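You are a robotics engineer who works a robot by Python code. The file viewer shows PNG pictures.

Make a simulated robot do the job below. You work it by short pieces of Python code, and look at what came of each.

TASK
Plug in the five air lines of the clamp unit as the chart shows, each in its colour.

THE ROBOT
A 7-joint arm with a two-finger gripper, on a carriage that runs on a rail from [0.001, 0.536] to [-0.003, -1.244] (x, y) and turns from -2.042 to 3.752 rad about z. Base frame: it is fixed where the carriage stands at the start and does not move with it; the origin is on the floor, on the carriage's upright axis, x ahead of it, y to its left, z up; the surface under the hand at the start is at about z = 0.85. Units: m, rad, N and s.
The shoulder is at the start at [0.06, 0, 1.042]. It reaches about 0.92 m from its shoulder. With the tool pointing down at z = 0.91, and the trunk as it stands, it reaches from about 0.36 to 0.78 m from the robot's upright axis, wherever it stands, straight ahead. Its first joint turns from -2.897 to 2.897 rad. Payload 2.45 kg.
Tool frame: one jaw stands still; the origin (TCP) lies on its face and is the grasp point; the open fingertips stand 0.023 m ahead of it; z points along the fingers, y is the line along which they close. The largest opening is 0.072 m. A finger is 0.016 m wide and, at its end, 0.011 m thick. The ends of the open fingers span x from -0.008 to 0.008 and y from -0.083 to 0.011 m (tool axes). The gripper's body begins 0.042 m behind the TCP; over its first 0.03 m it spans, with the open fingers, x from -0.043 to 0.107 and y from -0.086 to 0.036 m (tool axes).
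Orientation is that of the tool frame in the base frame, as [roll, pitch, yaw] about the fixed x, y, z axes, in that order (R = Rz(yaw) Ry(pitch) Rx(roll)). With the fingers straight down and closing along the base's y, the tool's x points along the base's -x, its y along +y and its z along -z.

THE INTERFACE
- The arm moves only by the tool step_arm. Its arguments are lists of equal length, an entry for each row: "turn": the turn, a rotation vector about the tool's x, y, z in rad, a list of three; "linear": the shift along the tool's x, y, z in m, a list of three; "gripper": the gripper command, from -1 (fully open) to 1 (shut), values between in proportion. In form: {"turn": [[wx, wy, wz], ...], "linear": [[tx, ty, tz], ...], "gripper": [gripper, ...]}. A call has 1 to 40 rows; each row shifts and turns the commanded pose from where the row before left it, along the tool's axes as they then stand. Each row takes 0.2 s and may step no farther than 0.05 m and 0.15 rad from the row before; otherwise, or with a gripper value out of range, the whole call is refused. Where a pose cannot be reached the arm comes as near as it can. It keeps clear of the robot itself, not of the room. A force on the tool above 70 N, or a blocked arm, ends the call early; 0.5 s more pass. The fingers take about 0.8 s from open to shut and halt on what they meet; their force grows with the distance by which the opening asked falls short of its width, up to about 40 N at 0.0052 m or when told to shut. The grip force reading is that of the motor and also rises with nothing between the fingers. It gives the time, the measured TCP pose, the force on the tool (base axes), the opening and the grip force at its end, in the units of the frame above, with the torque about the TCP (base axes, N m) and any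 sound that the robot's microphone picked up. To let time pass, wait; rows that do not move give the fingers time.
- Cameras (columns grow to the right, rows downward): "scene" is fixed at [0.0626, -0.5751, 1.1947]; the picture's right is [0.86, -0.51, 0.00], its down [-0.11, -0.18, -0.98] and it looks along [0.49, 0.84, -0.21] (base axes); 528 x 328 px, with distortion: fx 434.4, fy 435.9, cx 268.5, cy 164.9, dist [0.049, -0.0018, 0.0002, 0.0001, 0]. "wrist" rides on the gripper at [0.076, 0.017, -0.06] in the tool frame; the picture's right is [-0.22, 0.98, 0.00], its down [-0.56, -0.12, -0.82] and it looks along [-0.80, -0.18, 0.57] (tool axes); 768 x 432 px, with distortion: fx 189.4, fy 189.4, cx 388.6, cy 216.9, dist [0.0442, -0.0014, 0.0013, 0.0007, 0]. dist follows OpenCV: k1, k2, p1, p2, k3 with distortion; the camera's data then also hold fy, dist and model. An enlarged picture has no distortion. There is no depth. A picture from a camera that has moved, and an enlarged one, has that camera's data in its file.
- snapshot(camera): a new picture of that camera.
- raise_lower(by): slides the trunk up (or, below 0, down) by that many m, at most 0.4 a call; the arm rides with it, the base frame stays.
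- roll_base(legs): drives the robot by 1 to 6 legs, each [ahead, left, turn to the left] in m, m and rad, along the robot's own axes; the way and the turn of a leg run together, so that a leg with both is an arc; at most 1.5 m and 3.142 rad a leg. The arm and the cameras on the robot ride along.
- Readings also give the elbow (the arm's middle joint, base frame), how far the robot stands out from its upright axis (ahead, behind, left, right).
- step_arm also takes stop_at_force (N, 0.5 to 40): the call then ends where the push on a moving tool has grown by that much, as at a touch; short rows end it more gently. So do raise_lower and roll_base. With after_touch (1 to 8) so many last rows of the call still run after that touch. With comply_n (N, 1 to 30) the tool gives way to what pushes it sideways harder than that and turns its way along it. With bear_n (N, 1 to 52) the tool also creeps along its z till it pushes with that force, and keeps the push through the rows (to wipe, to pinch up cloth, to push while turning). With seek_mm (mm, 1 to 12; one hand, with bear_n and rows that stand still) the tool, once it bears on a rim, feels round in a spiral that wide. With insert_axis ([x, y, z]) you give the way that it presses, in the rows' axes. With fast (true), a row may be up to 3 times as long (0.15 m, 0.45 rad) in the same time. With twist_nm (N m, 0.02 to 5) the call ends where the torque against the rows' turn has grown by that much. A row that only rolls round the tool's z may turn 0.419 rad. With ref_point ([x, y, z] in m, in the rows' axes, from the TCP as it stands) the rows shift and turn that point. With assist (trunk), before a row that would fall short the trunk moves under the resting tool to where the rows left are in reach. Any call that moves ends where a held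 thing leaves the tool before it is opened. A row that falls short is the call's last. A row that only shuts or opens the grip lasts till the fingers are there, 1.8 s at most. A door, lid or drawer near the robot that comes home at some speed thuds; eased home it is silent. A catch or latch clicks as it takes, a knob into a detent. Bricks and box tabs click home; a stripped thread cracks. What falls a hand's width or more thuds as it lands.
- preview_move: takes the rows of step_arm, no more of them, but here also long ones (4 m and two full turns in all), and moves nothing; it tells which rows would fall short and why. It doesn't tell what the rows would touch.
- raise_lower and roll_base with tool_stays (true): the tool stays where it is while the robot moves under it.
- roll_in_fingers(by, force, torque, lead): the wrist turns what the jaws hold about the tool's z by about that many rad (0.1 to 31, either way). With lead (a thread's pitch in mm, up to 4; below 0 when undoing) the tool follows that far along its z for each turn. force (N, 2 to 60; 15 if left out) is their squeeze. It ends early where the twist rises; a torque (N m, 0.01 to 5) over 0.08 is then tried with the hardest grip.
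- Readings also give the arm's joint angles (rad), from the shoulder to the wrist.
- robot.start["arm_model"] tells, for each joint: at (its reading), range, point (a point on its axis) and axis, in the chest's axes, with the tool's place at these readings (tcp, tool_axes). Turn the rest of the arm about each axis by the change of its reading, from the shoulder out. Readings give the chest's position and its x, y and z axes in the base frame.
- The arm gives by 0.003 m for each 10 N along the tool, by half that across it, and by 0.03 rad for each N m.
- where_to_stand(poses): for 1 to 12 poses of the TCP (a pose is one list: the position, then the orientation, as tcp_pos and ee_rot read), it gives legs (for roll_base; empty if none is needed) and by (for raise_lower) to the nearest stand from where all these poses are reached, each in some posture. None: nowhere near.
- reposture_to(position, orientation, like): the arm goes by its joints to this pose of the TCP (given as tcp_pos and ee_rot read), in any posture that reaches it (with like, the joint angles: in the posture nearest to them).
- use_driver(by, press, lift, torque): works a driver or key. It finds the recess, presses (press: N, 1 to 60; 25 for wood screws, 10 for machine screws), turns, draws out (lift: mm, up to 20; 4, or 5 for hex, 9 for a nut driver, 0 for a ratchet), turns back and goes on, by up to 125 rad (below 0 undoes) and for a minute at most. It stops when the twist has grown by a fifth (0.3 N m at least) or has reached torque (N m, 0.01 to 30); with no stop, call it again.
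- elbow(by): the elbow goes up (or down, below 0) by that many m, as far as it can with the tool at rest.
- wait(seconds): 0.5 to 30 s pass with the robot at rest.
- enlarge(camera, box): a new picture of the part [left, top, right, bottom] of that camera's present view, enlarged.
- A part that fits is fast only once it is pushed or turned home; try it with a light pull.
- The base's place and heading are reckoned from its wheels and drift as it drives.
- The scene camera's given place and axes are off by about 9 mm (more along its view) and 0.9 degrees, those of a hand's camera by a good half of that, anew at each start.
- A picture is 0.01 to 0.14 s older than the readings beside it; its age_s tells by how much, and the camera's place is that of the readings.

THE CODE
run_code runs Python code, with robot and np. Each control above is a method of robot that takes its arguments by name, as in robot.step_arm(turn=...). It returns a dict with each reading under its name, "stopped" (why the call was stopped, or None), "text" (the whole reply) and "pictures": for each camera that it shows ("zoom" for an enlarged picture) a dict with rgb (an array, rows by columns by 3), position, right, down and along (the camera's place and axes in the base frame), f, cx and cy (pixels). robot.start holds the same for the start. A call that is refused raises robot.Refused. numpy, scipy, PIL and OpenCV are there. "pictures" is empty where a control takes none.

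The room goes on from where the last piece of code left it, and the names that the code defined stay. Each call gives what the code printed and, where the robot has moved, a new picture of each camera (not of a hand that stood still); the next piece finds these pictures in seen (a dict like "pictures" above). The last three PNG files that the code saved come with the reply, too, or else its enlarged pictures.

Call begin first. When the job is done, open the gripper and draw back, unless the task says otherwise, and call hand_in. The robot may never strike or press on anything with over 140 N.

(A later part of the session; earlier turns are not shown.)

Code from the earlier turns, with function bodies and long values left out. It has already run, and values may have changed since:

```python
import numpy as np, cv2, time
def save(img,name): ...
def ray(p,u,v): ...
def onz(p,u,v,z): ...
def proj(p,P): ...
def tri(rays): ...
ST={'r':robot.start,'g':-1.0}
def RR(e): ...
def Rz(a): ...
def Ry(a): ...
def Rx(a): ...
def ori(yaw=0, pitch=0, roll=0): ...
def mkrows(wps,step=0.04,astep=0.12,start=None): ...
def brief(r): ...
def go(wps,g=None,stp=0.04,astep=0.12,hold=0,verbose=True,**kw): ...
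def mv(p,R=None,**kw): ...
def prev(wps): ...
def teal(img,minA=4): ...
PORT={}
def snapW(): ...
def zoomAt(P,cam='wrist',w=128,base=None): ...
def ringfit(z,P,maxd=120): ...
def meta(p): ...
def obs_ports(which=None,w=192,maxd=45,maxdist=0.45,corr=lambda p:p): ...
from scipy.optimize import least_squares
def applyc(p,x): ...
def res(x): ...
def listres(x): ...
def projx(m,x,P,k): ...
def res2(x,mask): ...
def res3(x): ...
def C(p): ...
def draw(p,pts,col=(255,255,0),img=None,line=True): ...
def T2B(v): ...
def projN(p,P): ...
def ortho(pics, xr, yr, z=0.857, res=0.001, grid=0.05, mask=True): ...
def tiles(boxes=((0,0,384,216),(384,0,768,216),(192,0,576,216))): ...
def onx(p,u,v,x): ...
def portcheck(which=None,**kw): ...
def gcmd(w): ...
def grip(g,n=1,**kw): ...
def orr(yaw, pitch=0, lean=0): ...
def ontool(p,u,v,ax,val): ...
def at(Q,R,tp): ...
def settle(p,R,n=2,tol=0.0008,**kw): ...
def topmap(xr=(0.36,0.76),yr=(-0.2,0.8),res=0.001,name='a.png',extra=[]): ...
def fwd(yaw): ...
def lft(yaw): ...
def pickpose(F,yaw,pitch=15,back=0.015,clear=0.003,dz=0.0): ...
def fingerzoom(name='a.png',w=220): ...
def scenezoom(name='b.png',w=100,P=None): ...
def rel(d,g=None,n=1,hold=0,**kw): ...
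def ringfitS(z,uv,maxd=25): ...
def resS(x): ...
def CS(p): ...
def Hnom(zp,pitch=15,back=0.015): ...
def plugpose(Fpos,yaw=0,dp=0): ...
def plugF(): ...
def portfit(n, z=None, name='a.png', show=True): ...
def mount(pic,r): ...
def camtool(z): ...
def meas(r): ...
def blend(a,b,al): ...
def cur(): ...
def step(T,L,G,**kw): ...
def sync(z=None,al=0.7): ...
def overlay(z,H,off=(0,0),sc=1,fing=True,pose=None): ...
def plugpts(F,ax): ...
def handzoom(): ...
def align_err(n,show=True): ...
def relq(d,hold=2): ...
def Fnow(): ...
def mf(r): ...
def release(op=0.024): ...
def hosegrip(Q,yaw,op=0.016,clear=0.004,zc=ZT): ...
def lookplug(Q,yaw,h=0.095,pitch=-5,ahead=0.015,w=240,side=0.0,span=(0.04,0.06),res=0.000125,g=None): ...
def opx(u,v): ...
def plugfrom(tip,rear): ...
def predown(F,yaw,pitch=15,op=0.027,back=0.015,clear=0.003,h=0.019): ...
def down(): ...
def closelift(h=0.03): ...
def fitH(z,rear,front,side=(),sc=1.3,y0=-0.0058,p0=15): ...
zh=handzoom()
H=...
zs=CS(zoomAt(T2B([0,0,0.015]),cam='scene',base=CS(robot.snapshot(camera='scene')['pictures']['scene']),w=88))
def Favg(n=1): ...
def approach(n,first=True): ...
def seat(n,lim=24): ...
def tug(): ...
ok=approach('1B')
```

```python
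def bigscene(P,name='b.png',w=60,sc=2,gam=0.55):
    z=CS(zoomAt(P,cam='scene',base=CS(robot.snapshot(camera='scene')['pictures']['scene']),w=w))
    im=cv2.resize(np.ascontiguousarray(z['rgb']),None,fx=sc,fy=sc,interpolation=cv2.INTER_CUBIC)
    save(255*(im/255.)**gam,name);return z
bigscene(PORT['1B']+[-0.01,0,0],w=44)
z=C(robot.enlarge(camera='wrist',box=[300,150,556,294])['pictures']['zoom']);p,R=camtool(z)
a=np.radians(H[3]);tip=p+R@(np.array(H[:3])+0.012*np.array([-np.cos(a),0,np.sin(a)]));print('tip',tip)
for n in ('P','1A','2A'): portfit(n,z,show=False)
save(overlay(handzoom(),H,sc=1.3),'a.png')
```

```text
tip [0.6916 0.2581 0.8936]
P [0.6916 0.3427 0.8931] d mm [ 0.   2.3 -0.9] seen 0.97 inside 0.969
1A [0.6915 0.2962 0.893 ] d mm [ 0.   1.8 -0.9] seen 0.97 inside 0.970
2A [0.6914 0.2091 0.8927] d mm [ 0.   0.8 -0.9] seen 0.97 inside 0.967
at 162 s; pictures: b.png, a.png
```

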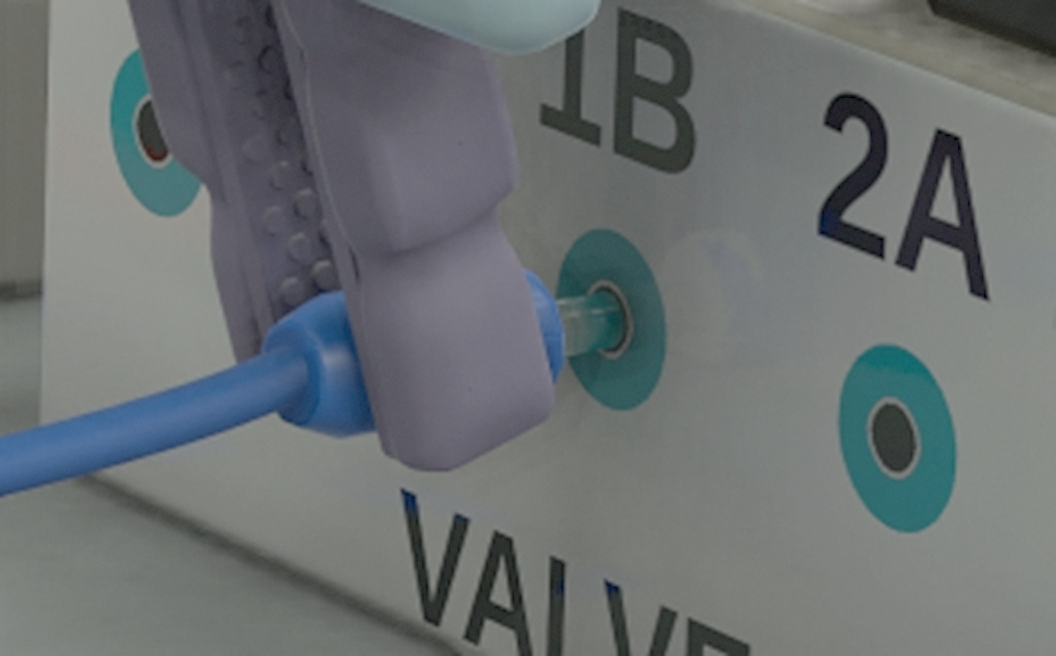

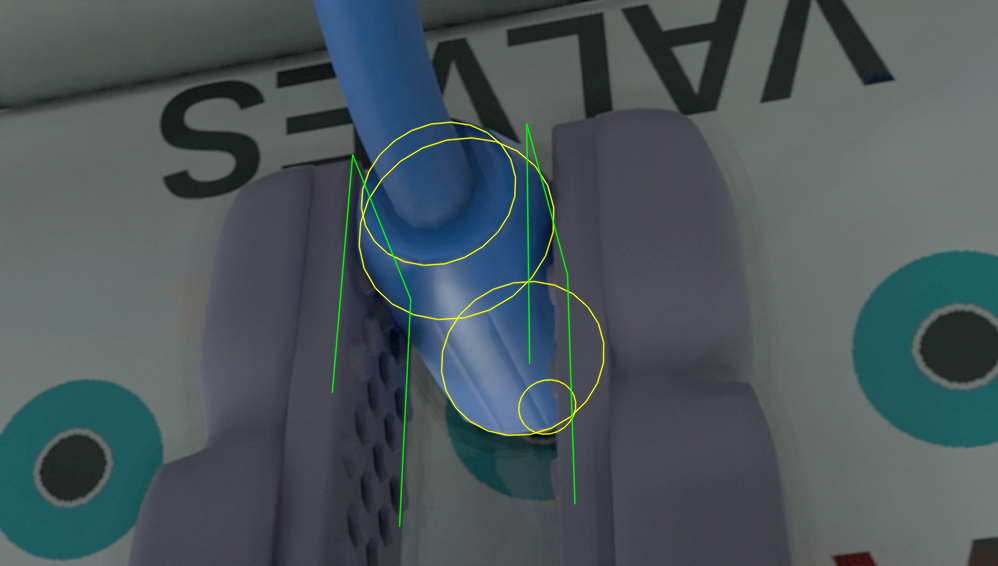

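```python
rel([-0.0005,-0.0005,0.0006],hold=1)
r=rel([0.014,0,0],n=14,stop_at_force=7)
F=Fnow();print('F',F,'pin in by mm',(F[0]+0.012-PORT['1B'][0])*1000)
bigscene(PORT['1B']+[-0.01,0,0],w=44);
```

```text
t=162.6 p [0.6554 0.2631 0.912 ] rot [-3.139  0.3   -3.139] F [-0.4, 0.8, -0.2] T [-0.01, -0.01, 0.0] w 0.0133 ff 39.7 stop None
t=165.0 p [0.6635 0.2631 0.9128] rot [ 3.141  0.295 -3.137] F [0.2, 1.0, -0.9] T [0.01, -0.01, 0.01] w 0.0133 ff 39.7 stop stopped in row 9: the force on the tool changed by as much as was asked; the commanded pose now lies on the row's line, as far along as the tool got
F [0.6864 0.2572 0.8948] pin in by mm 6.930249347317674
at 165 s; pictures: scene, wrist, b.png
```

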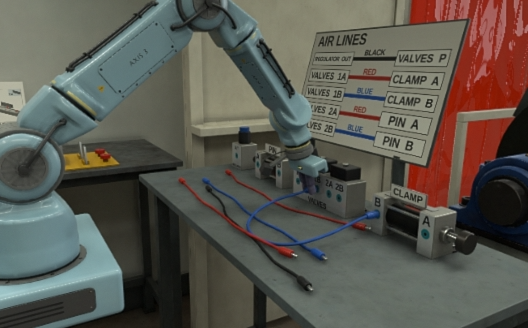

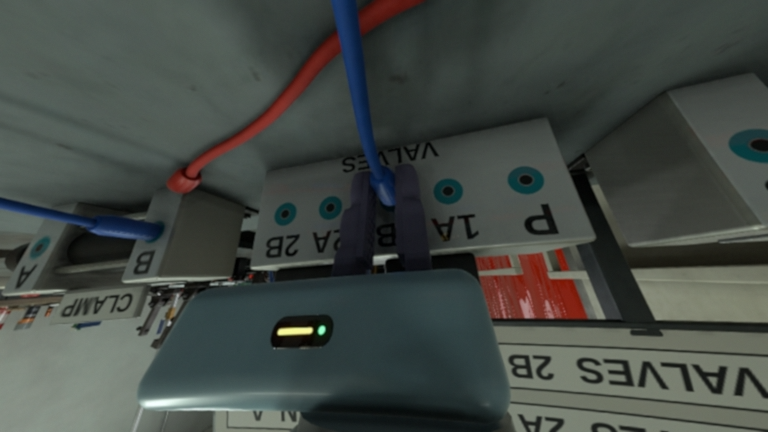

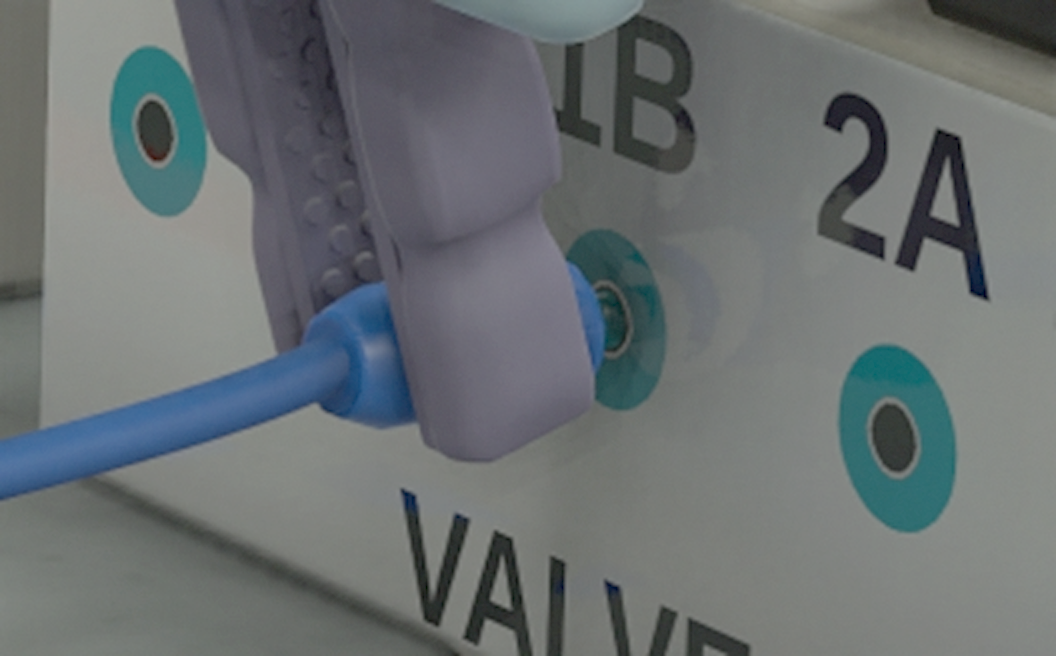

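```python
seat('1B');tug()
bigscene(PORT['1B']+[-0.01,0,0],w=44);
```

```text
0 gap 5.4 [-4.65  2.07  0.5 ] 0.0133
1 gap 5.3 [-9.91  1.28  3.35] 0.0133
2 gap 4.3 [-12.14   0.63   3.2 ] 0.0133
3 gap 0.8 [-9.67  1.    3.16] 0.0133
4 gap 0.3 [-10.56   0.43   3.16] 0.0133
5 gap -1.8 [-18.46   0.5    3.45] 0.0133
6 gap -0.4 [-23.2    0.21   4.04] 0.0133
!! off the plan by [-0.006   0.0003 -0.0008] 0.01608605846070523
7 gap 0.2 [-28.43   0.47   3.12] 0.0133
!! off the plan by [ 0.0084 -0.0002 -0.0005] 0.018591216513518746
unload [-2.88  1.18  1.86]
pull [ 3.27  0.61 -0.41] [0.6928 0.2564 0.8937]
press [-15.03  -0.22   1.9 ] [0.691  0.2572 0.8939]
rest [-3.7  -0.05  0.43]
at 175 s; pictures: scene, wrist, a.png, b.png
```

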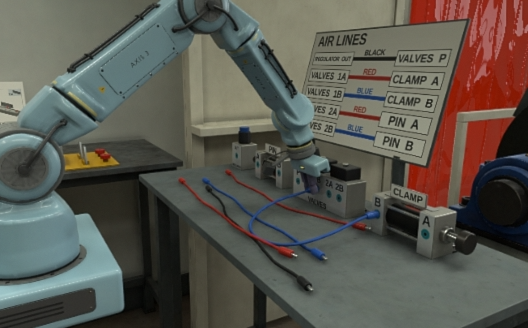

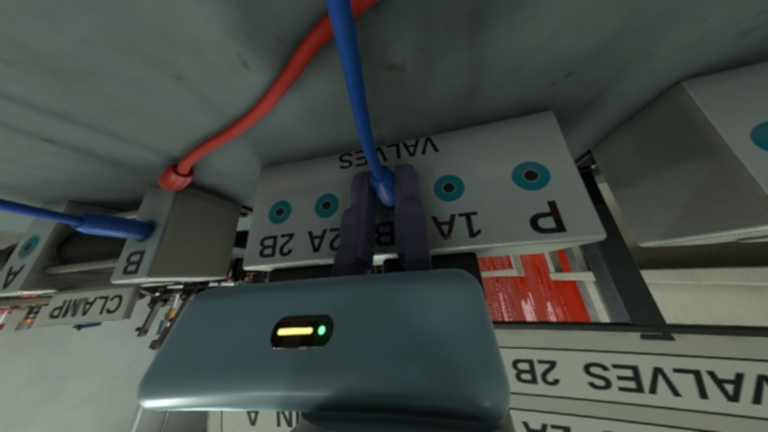

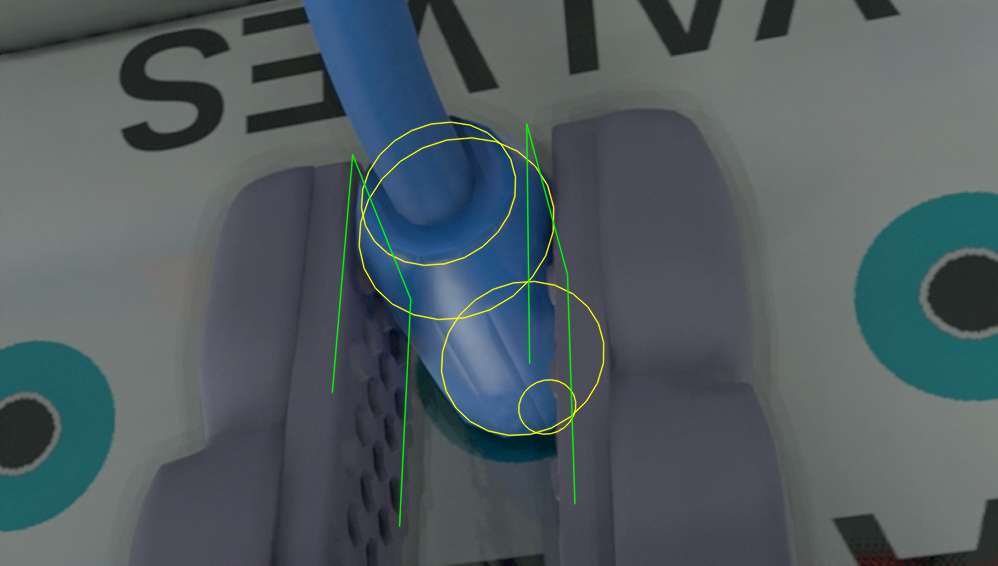

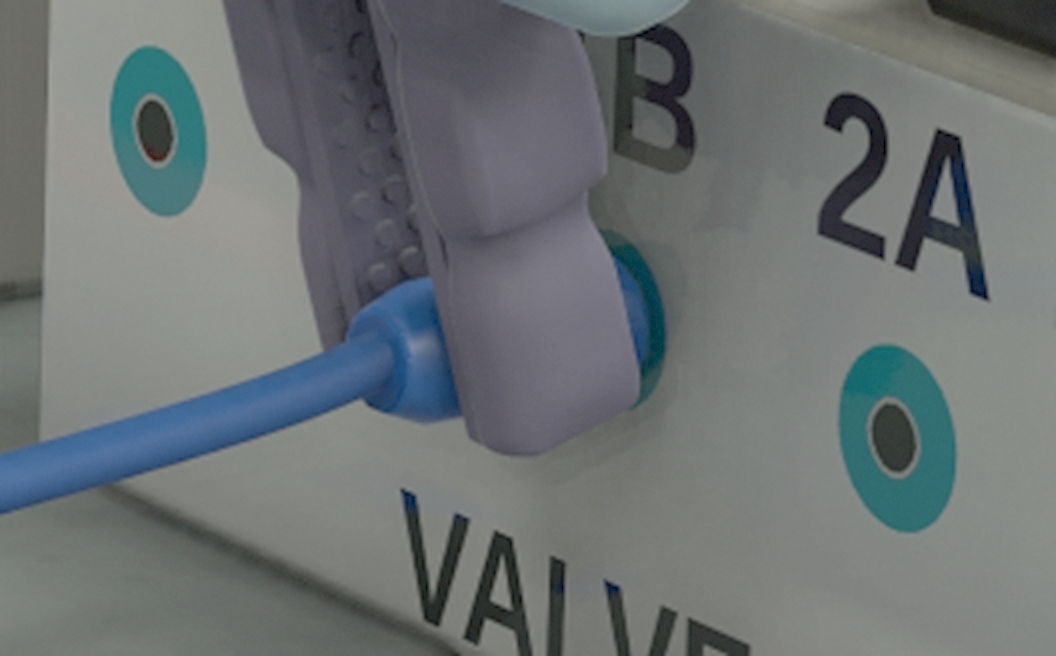

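```python
release(0.021)
bigscene(PORT['1B']+[-0.01,0,0],w=60,sc=1);
mv([0.55,0.2,1.09],ori(0,-22),g=-1,hold=2)
pics=tiles()+[C(snapW())]
mv([0.55,0.45,1.09],ori(0,-22),g=-1,hold=2)
pics=topmap(extra=pics,yr=(-0.2,0.85))
```

```text
t=175.8 p [0.6699 0.2641 0.9114] rot [-3.136  0.298 -3.141] F [-0.4, -0.2, 0.2] T [0.03, -0.01, 0.03] w 0.0209 ff 0.1 stop None
t=176.3 p [0.6676 0.2664 0.9123] rot [-3.134  0.298 -3.138] F [-0.9, -0.5, -0.5] T [0.02, -0.03, 0.01] w 0.0209 ff 0.0 stop None
t=177.3 p [0.6589 0.2673 0.9404] rot [-3.134  0.297 -3.14 ] F [0.8, -0.2, 0.0] T [0.02, 0.04, -0.02] w 0.0209 ff 0.1 stop None
t=178.4 p [0.6286 0.2649 0.9918] rot [-3.134  0.297 -3.14 ] F [0.5, -0.7, -0.6] T [0.01, -0.02, 0.01] w 0.0209 ff 0.1 stop None
t=180.4 p [0.5506 0.1968 1.0903] rot [ 3.139 -0.38  -3.14 ] F [1.2, -0.5, 0.3] T [0.03, -0.01, -0.04] w 0.072 ff 0.1 stop None
t=182.4 p [0.5519 0.4492 1.0906] rot [ 3.141 -0.38  -3.14 ] F [0.1, -0.6, -0.2] T [-0.02, 0.01, -0.04] w 0.072 ff 0.1 stop None
at 182 s; pictures: scene, wrist, b.png, a.png
```

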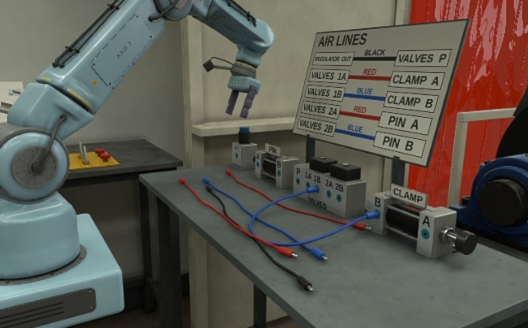

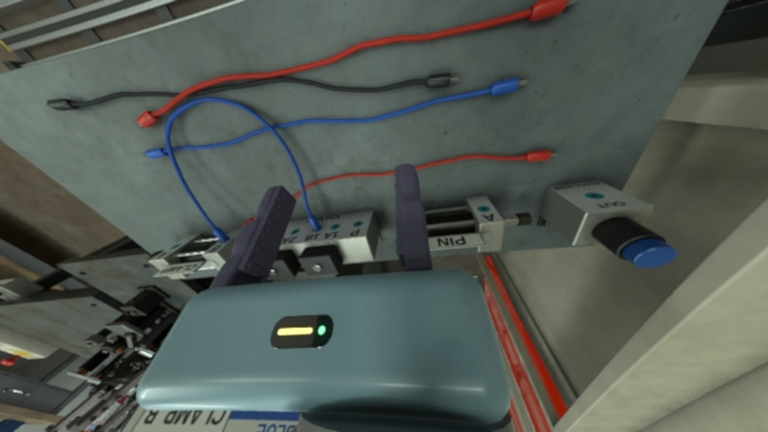

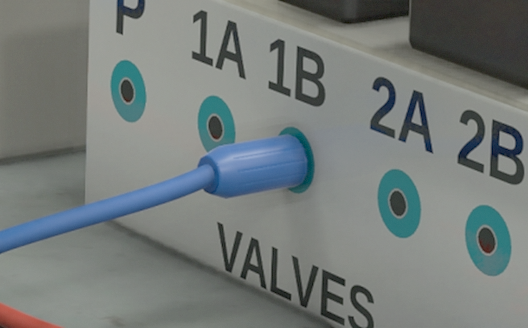

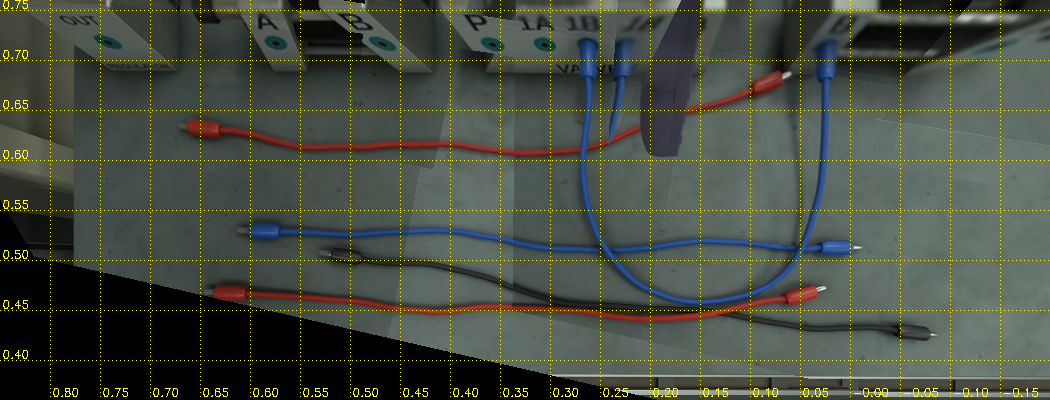

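```python
go([([0.58,0.25,1.06],ori(-30,-5))],g=gcmd(0.016),verbose=False)
z1=lookplug([0.635,0.165],-72,h=0.14,ahead=0.03,w=330,span=(0.07,0.11),res=0.00025)
```

```text
t=185.8 p [0.6454 0.1368 0.996 ] rot [-3.141 -0.089  1.881] F [-0.5, -0.6, -0.3] T [-0.01, 0.01, 0.01] w 0.0159 ff 0.1 stop None
at 186 s; pictures: scene, wrist, b.png
```

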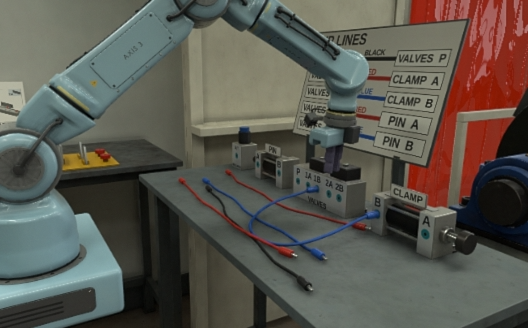

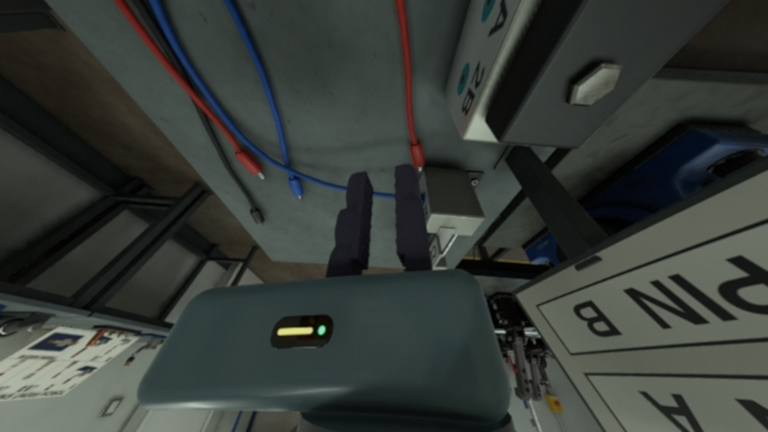

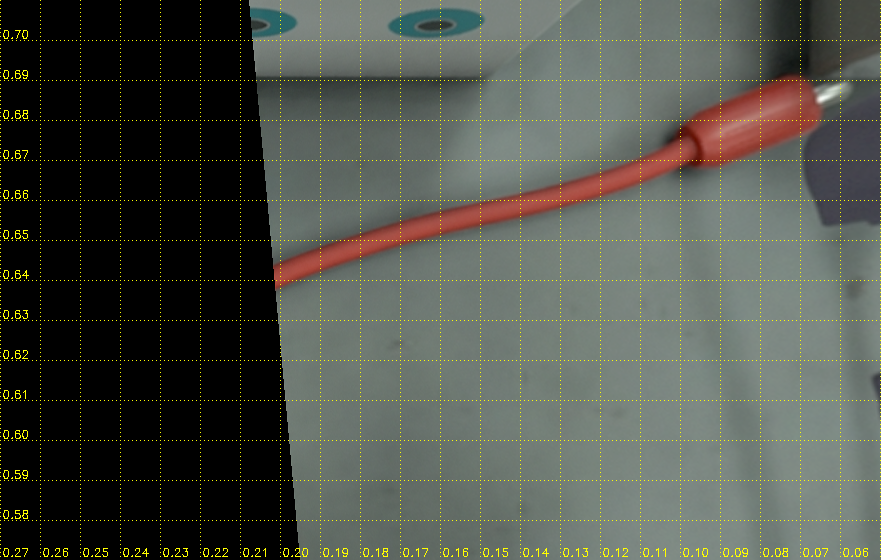

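```python
R=hosegrip([0.6425,0.195],-76,op=0.017,clear=0.0045)
fingerzoom();scenezoom(w=160);
```

```text
t=192.0 p [0.6485 0.1972 0.8721] rot [-3.139  0.     1.818] F [-0.2, -0.6, 0.1] T [0.02, 0.01, 0.03] w 0.0161 ff 0.0 stop stopped in row 11: the force on the tool changed by as much as was asked; the commanded pose now lies on the row's line, as far along as the tool got
target [0.6498 0.1968 0.873 ]
at 192 s; pictures: scene, wrist, a.png, b.png
```

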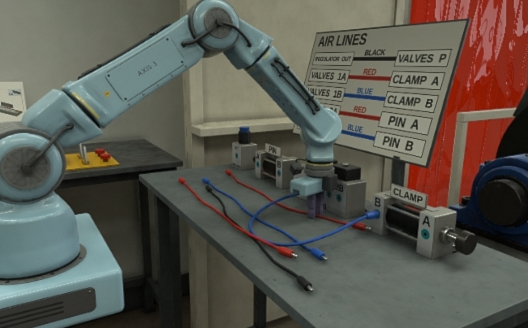

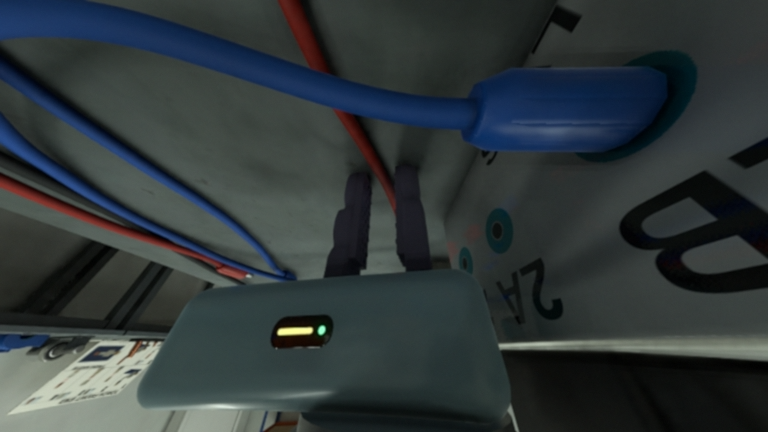

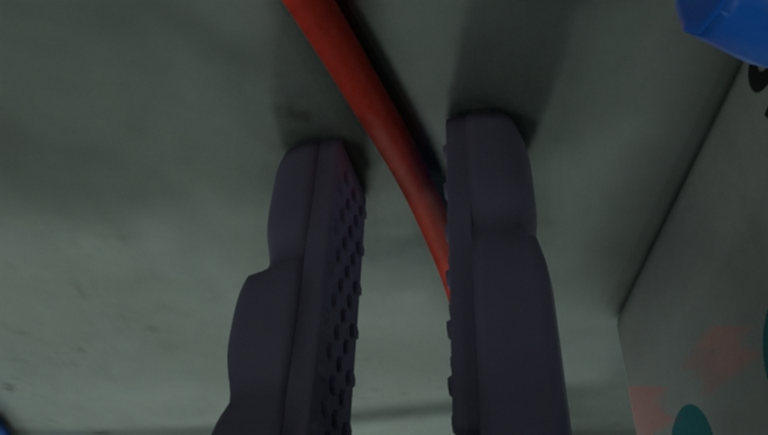

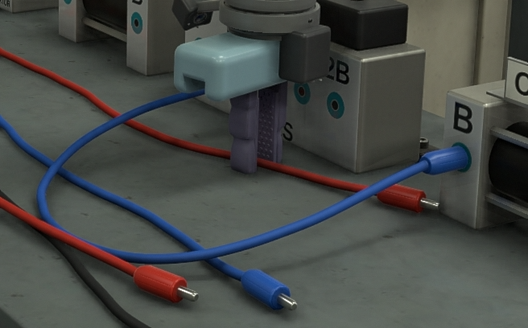

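```python
grip(gcmd(0.002),2)
R=ori(-78,0)
go([([0.642,0.203,0.880],R),([0.598,0.215,0.882],R),([0.598,0.215,0.875],R)],stp=0.008,hold=2)
grip(gcmd(0.016),2)
rel(0.003*lft(-78),hold=1);rel([0,0,0.05],n=3)
z1=lookplug([0.625,0.105],-72,h=0.11,w=280,g=gcmd(0.027))
```

```text
t=193.2 p [0.6487 0.1974 0.8721] rot [-3.138  0.     1.81 ] F [0.1, 0.0, -0.5] T [-0.01, 0.01, 0.02] w 0.0054 ff 11.8 stop None
t=195.6 p [0.5965 0.2161 0.8757] rot [-3.14   0.006  1.78 ] F [-0.2, -0.2, -0.7] T [0.0, -0.02, 0.0] w 0.0054 ff 12.6 stop None
t=196.5 p [0.5966 0.2161 0.8757] rot [3.141 0.006 1.78 ] F [0.1, 0.2, 0.0] T [-0.04, -0.01, -0.03] w 0.0164 ff 0.1 stop None
t=197.0 p [0.5992 0.2161 0.8762] rot [-3.14   0.006  1.78 ] F [-0.1, 0.0, 0.2] T [0.01, -0.01, -0.01] w 0.0164 ff 0.0 stop None
t=198.1 p [0.5996 0.2161 0.9262] rot [-3.14   0.006  1.78 ] F [0.7, -0.6, -0.1] T [0.01, -0.01, 0.03] w 0.0164 ff 0.1 stop None
t=199.5 p [0.6301 0.09   0.9667] rot [-3.14  -0.091  1.886] F [-0.3, 0.1, -0.5] T [0.01, -0.03, -0.02] w 0.0273 ff 0.1 stop None
at 199 s; pictures: scene, wrist, b.png
```

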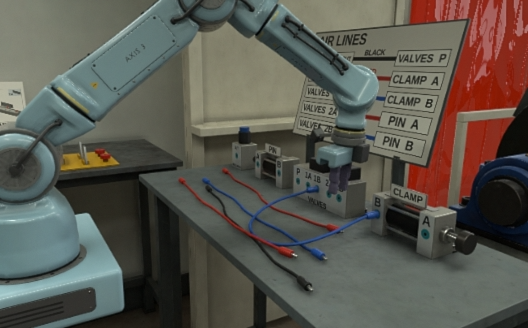

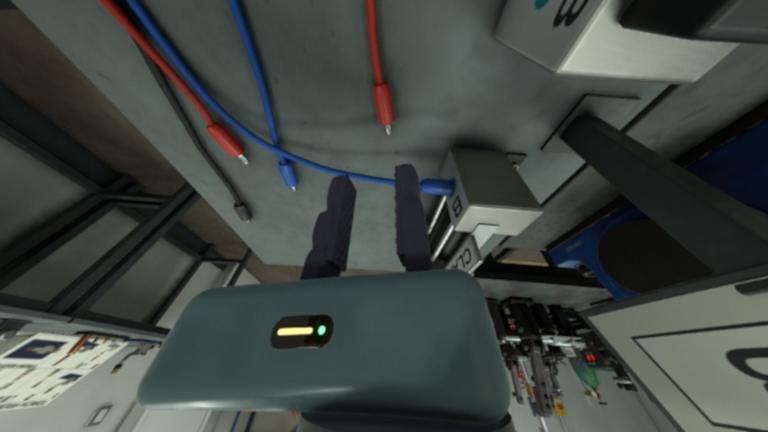

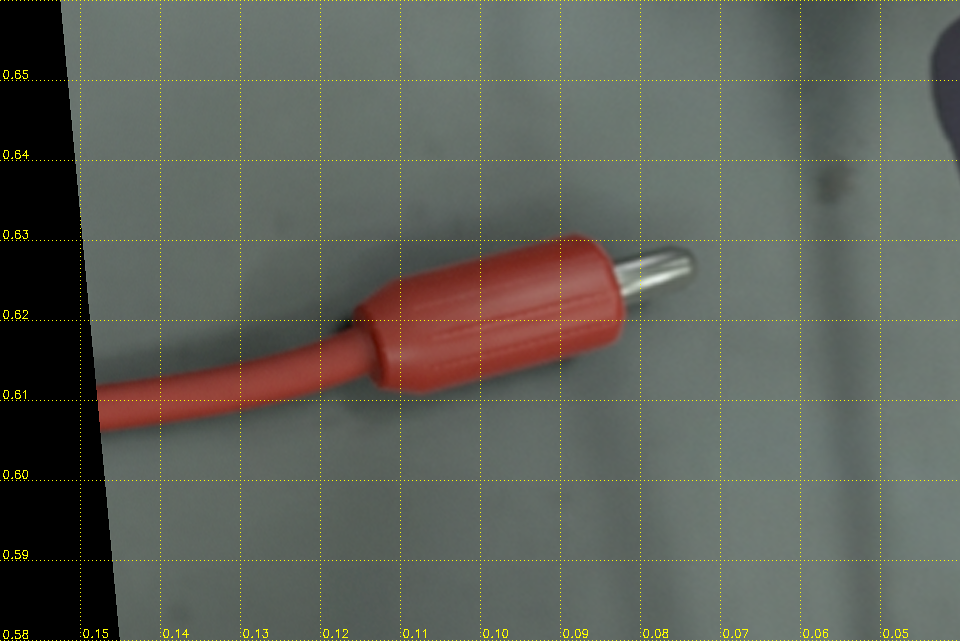

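```python
F,yaw=plugfrom((695,263),(368,348))
predown(F,yaw);down();fingerzoom();scenezoom();
```

```text
F [0.6241 0.0849] yaw -75.42906628717756 len 0.04223335470928163
t=202.5 p [0.6268 0.1051 0.8948] rot [3.14  0.267 1.828] F [0.1, 0.3, 0.9] T [0.0, -0.03, 0.03] w 0.0273 ff 0.1 stop None
target [0.6291 0.1064 0.8933]
t=206.0 p [0.6284 0.1069 0.874 ] rot [3.14  0.265 1.821] F [-0.1, 0.3, -0.3] T [-0.04, 0.04, 0.02] w 0.0273 ff 0.1 stop stopped in row 8: the force on the tool changed by as much as was asked; the commanded pose now lies on the row's line, as far along as the tool got
target [0.6291 0.1064 0.8743]
at 206 s; pictures: scene, wrist, a.png, b.png
```

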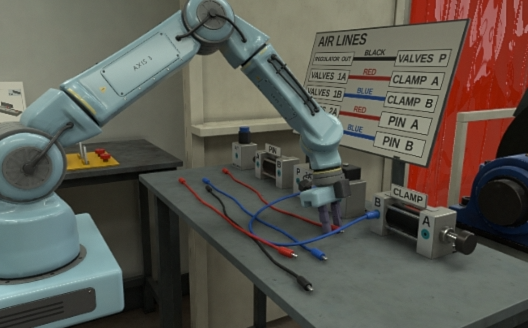

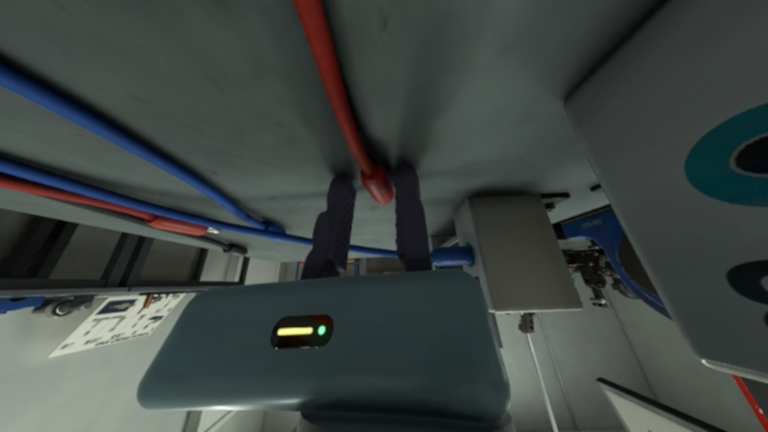

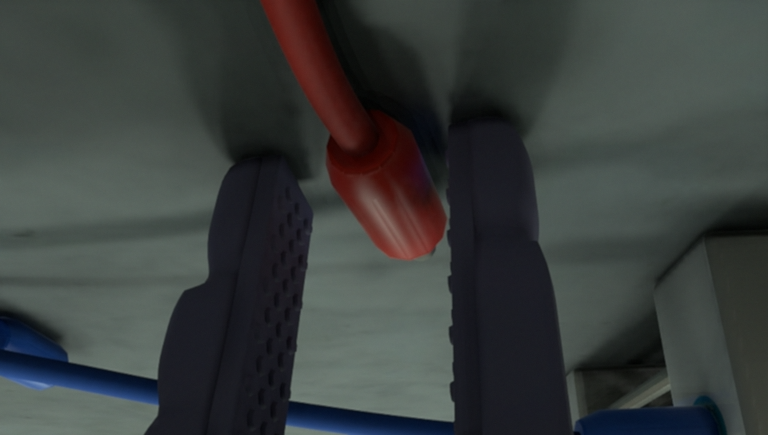

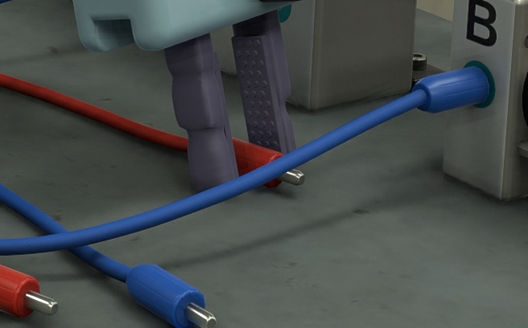

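```python
closelift(0.02)
H=[-0.0147,-0.0058,0.0221,15]
go([plugpose([0.635,0.13,0.885],-45),plugpose([0.648,0.18,0.89],-15),plugpose(PORT['2A']+[-0.04,0.008,-0.002])],stp=0.010,astep=0.08,hold=2)
e=align_err('2A');scenezoom(w=200);
```

```text
t=206.6 p [0.6289 0.1068 0.874 ] rot [3.14  0.265 1.821] F [-0.5, 0.4, 2.8] T [0.04, 0.06, -0.01] w 0.0273 ff 0.1 stop None
t=207.2 p [0.6288 0.1068 0.874 ] rot [3.14  0.265 1.821] F [-0.5, 0.6, 3.3] T [0.05, 0.01, 0.03] w 0.0173 ff 0.1 stop None
t=207.9 p [0.6292 0.105  0.8754] rot [3.14  0.265 1.821] F [0.9, -0.4, 2.5] T [-0.04, 0.01, 0.02] w 0.0132 ff 39.2 stop None
t=209.0 p [0.6287 0.1057 0.8938] rot [3.14  0.265 1.82 ] F [0.8, 0.4, 0.8] T [0.02, 0.01, -0.01] w 0.0132 ff 40.1 stop None
t=213.2 p [0.6335 0.2207 0.9105] rot [ 3.14   0.257 -3.141] F [0.2, -0.3, -0.9] T [0.0, 0.01, 0.01] w 0.0132 ff 40.5 stop None
2A [0.6914 0.2095 0.893 ] d mm [ 0.   1.2 -0.6] seen 0.42 inside 0.990
tip [0.6638 0.2158 0.8916] port-tip mm [27.5566 -6.3003  1.4724] axis [ 1.      0.0031 -0.0071]
at 213 s; pictures: scene, wrist, a.png, b.png
```

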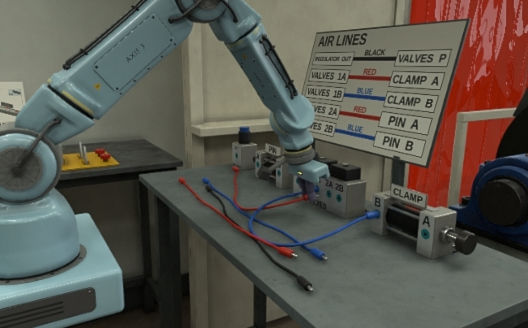

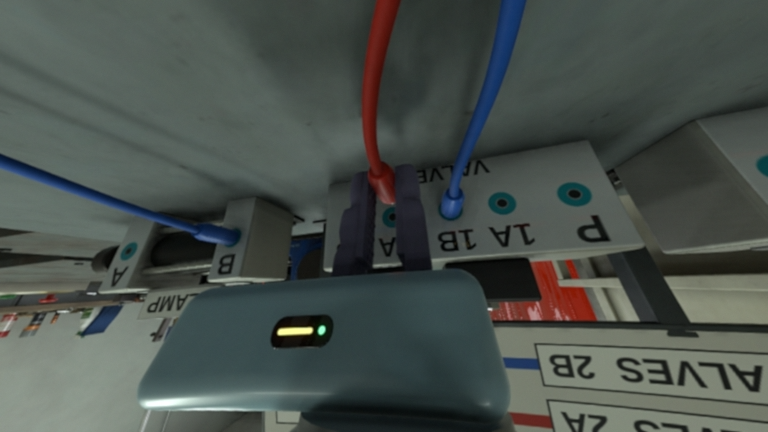

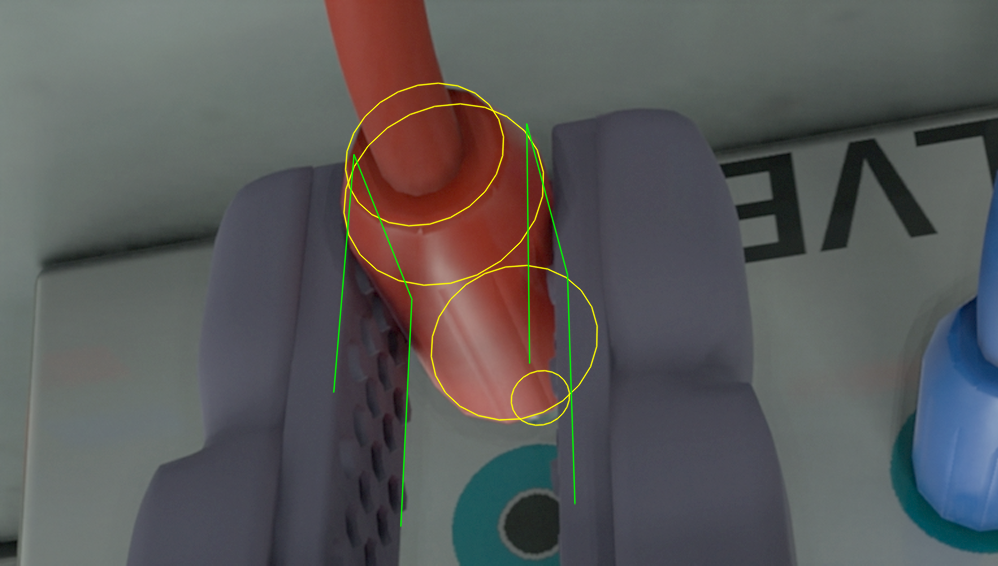

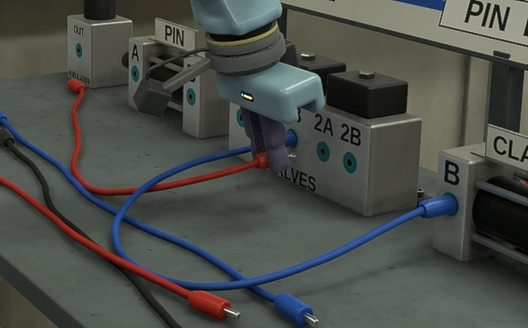

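```python
H=[-0.0147,-0.0059,0.0219,15]
ok=approach('2A',first=False);print(ok)
if ok: seat('2A');tug()
bigscene(PORT['2A']+[-0.01,0,0],w=44);
```

```text
2A [0.6914 0.2095 0.893 ] d mm [ 0.   1.2 -0.6] seen 0.42 inside 0.990
tip [0.6638 0.2157 0.8918] port-tip mm [27.6067 -6.1996  1.2791] axis [ 1.      0.0031 -0.0071]
t=214.4 p [0.6435 0.2161 0.911 ] rot [3.14  0.257 3.141] F [0.4, 0.3, -0.7] T [-0.04, -0.02, -0.02] w 0.0132 ff 40.1 stop None
2A [0.6914 0.2086 0.894 ] d mm [0.  0.3 0.4] seen 0.40 inside 0.990
tip [0.6748 0.2092 0.8925] port-tip mm [16.5998 -0.6365  1.4993] axis [ 1.      0.0007 -0.006 ]
t=215.3 p [0.6549 0.2143 0.9146] rot [3.14  0.257 3.141] F [-0.6, -0.9, -0.4] T [-0.03, 0.0, 0.0] w 0.0132 ff 40.1 stop None
t=218.8 p [0.6641 0.2159 0.9124] rot [3.14  0.257 3.141] F [1.0, -0.3, 0.2] T [0.0, 0.02, -0.01] w 0.0132 ff 39.4 stop stopped in row 14: the force on the tool changed by as much as was asked; the commanded pose now lies on the row's line, as far along as the tool got
F [0.6846 0.2092 0.8935] pin in by mm 5.222721971949618
True
0 gap 5.6 [-4.33  1.5   0.56] 0.0132
1 gap 6.8 [-8.91  0.15  0.36] 0.0132
2 gap 3.5 [-11.37   0.68   0.48] 0.0132
3 gap 1.4 [-10.22   1.06  -0.01] 0.0132
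4 gap -0.7 [-12.37   1.76   0.81] 0.0132
5 gap -0.2 [-18.33   1.21   1.22] 0.0132
6 gap 1.0 [-22.57   1.2    0.86] 0.0132
7 gap -0.5 [-26.07   1.05   1.04] 0.0132
unload [-2.58  1.19 -0.86]
pull [ 2.97 -0.46 -2.51] [0.6915 0.2088 0.8939]
press [-15.97   0.25   0.15] [0.6922 0.2081 0.8921]
rest [-5.56 -0.04 -1.42]
at 229 s; pictures: scene, wrist, a.png, b.png
```

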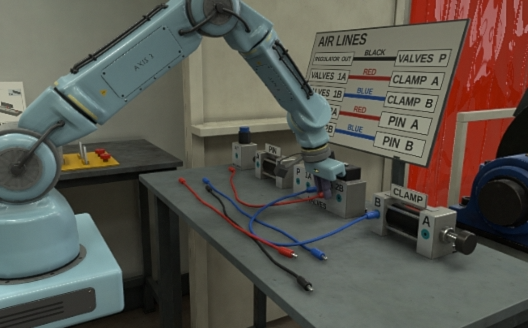

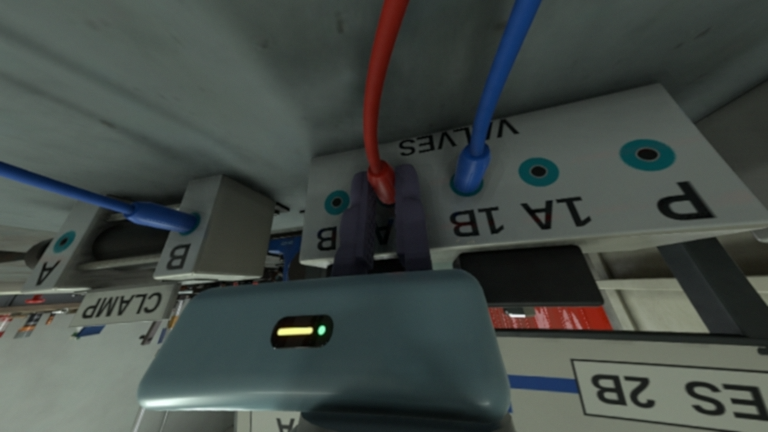

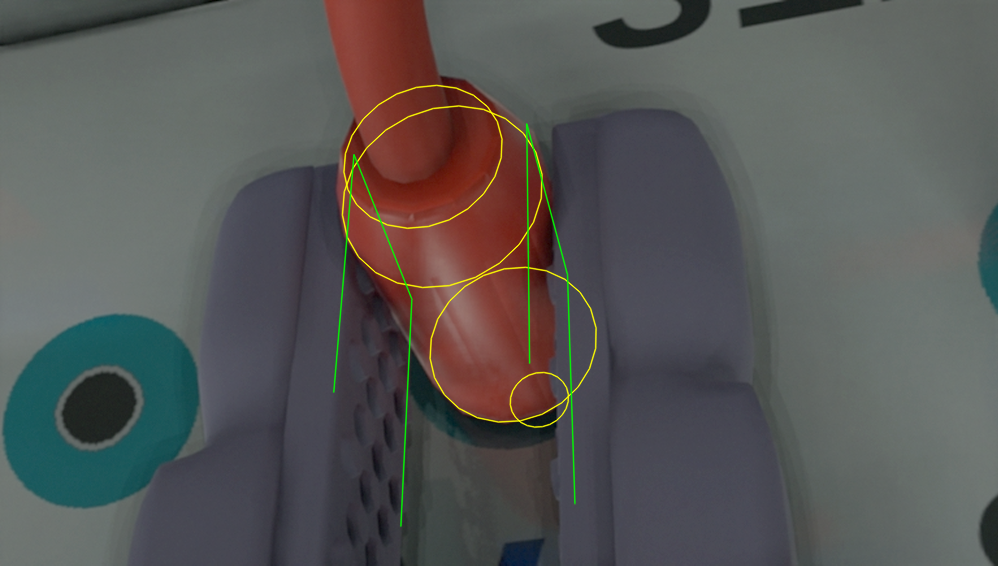

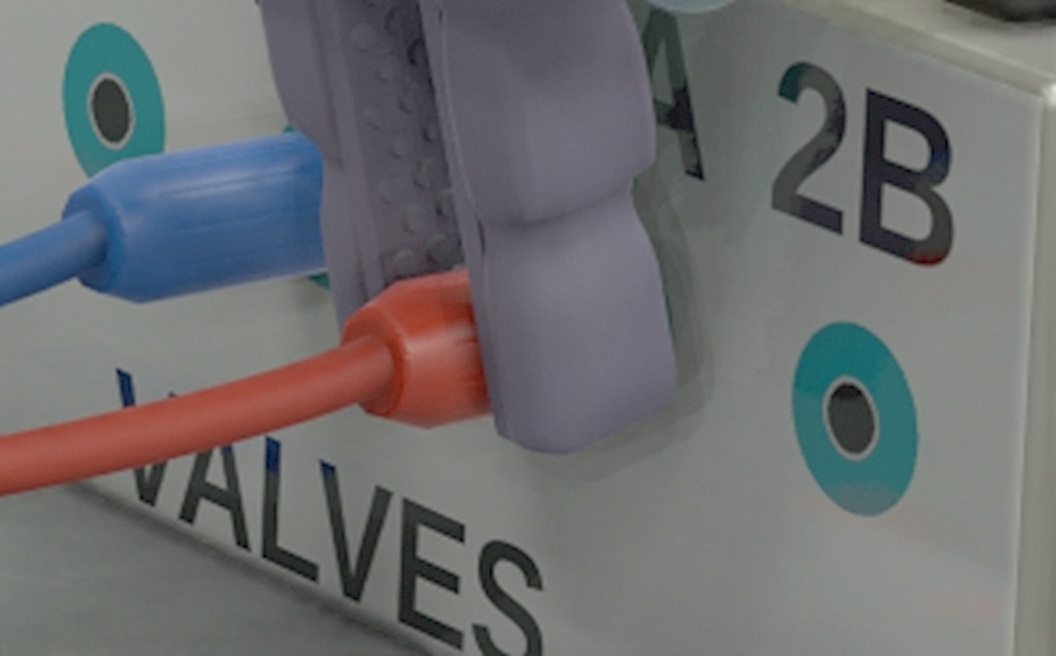

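```python
release(0.021)
bigscene(PORT['2A']+[-0.01,0,0],w=60,sc=1);
def fullmap(ys=(0.12,0.48),yr=(-0.2,0.85)):
    pics=[]
    for y in ys:
        mv([0.55,y,1.09],ori(0,-22),g=-1,hold=2,verbose=False)
        pics+=tiles()+[C(snapW())]
    save(ortho(pics,(0.36,0.76),yr),'a.png');return pics
pics=fullmap()
```

```text
t=229.7 p [0.6717 0.2151 0.9118] rot [3.14  0.247 3.137] F [-0.1, 1.8, -0.8] T [0.04, -0.01, 0.01] w 0.0213 ff 0.1 stop None
t=230.4 p [0.6717 0.2182 0.9127] rot [3.136 0.26  3.137] F [-1.4, 0.6, 0.8] T [-0.02, 0.01, -0.02] w 0.0213 ff 0.1 stop None
t=231.5 p [0.6651 0.2177 0.9406] rot [3.136 0.26  3.137] F [0.9, -0.6, 0.0] T [0.0, 0.0, 0.0] w 0.0213 ff 0.1 stop None
t=232.5 p [0.633  0.219  0.9909] rot [3.136 0.26  3.137] F [0.4, -0.6, 0.2] T [0.0, 0.0, -0.01] w 0.0213 ff 0.0 stop None
at 237 s; pictures: scene, wrist, b.png, a.png
```

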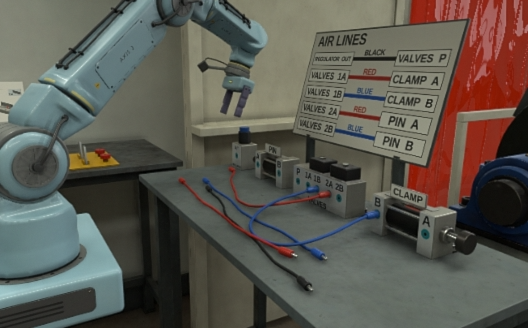

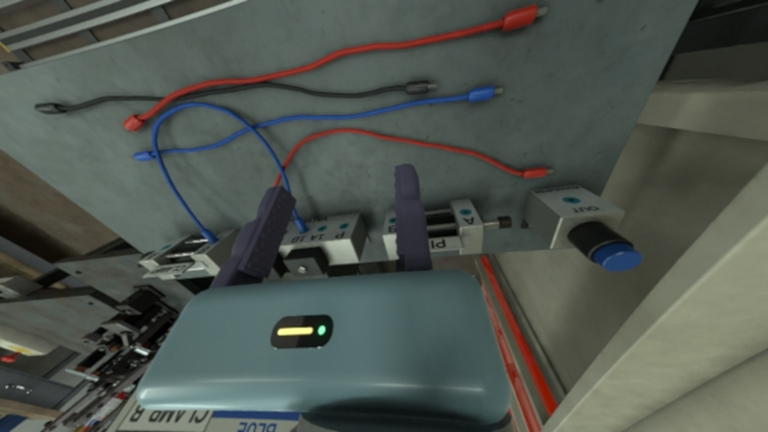

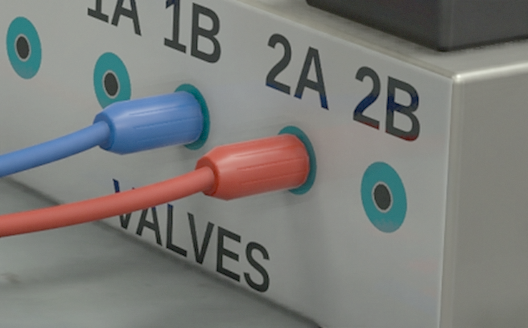

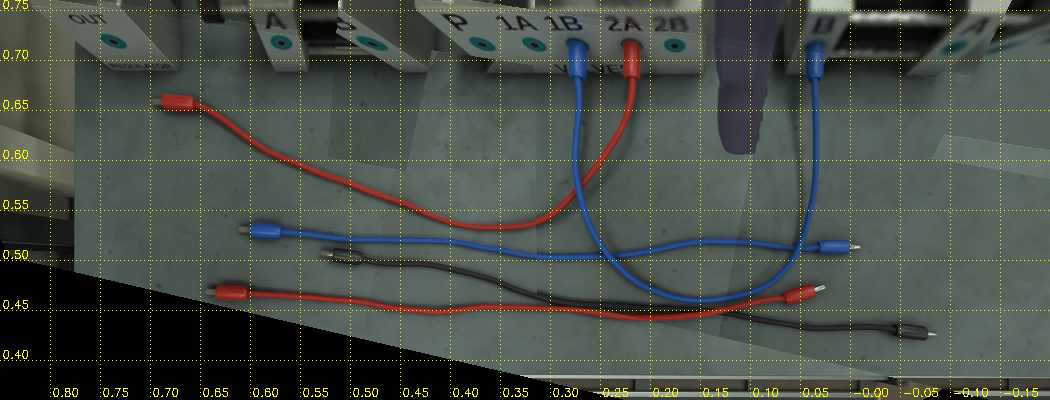

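```python
go([([0.53,0.55,1.02],ori(45,-5))],g=gcmd(0.027),verbose=False)
z1=lookplug([0.529,0.587],90)
```

```text
t=240.3 p [0.5284 0.6026 0.9524] rot [-3.139 -0.083 -1.564] F [0.4, 0.4, -0.4] T [0.0, -0.01, -0.03] w 0.0272 ff 0.1 stop None
at 240 s; pictures: scene, wrist, b.png
```

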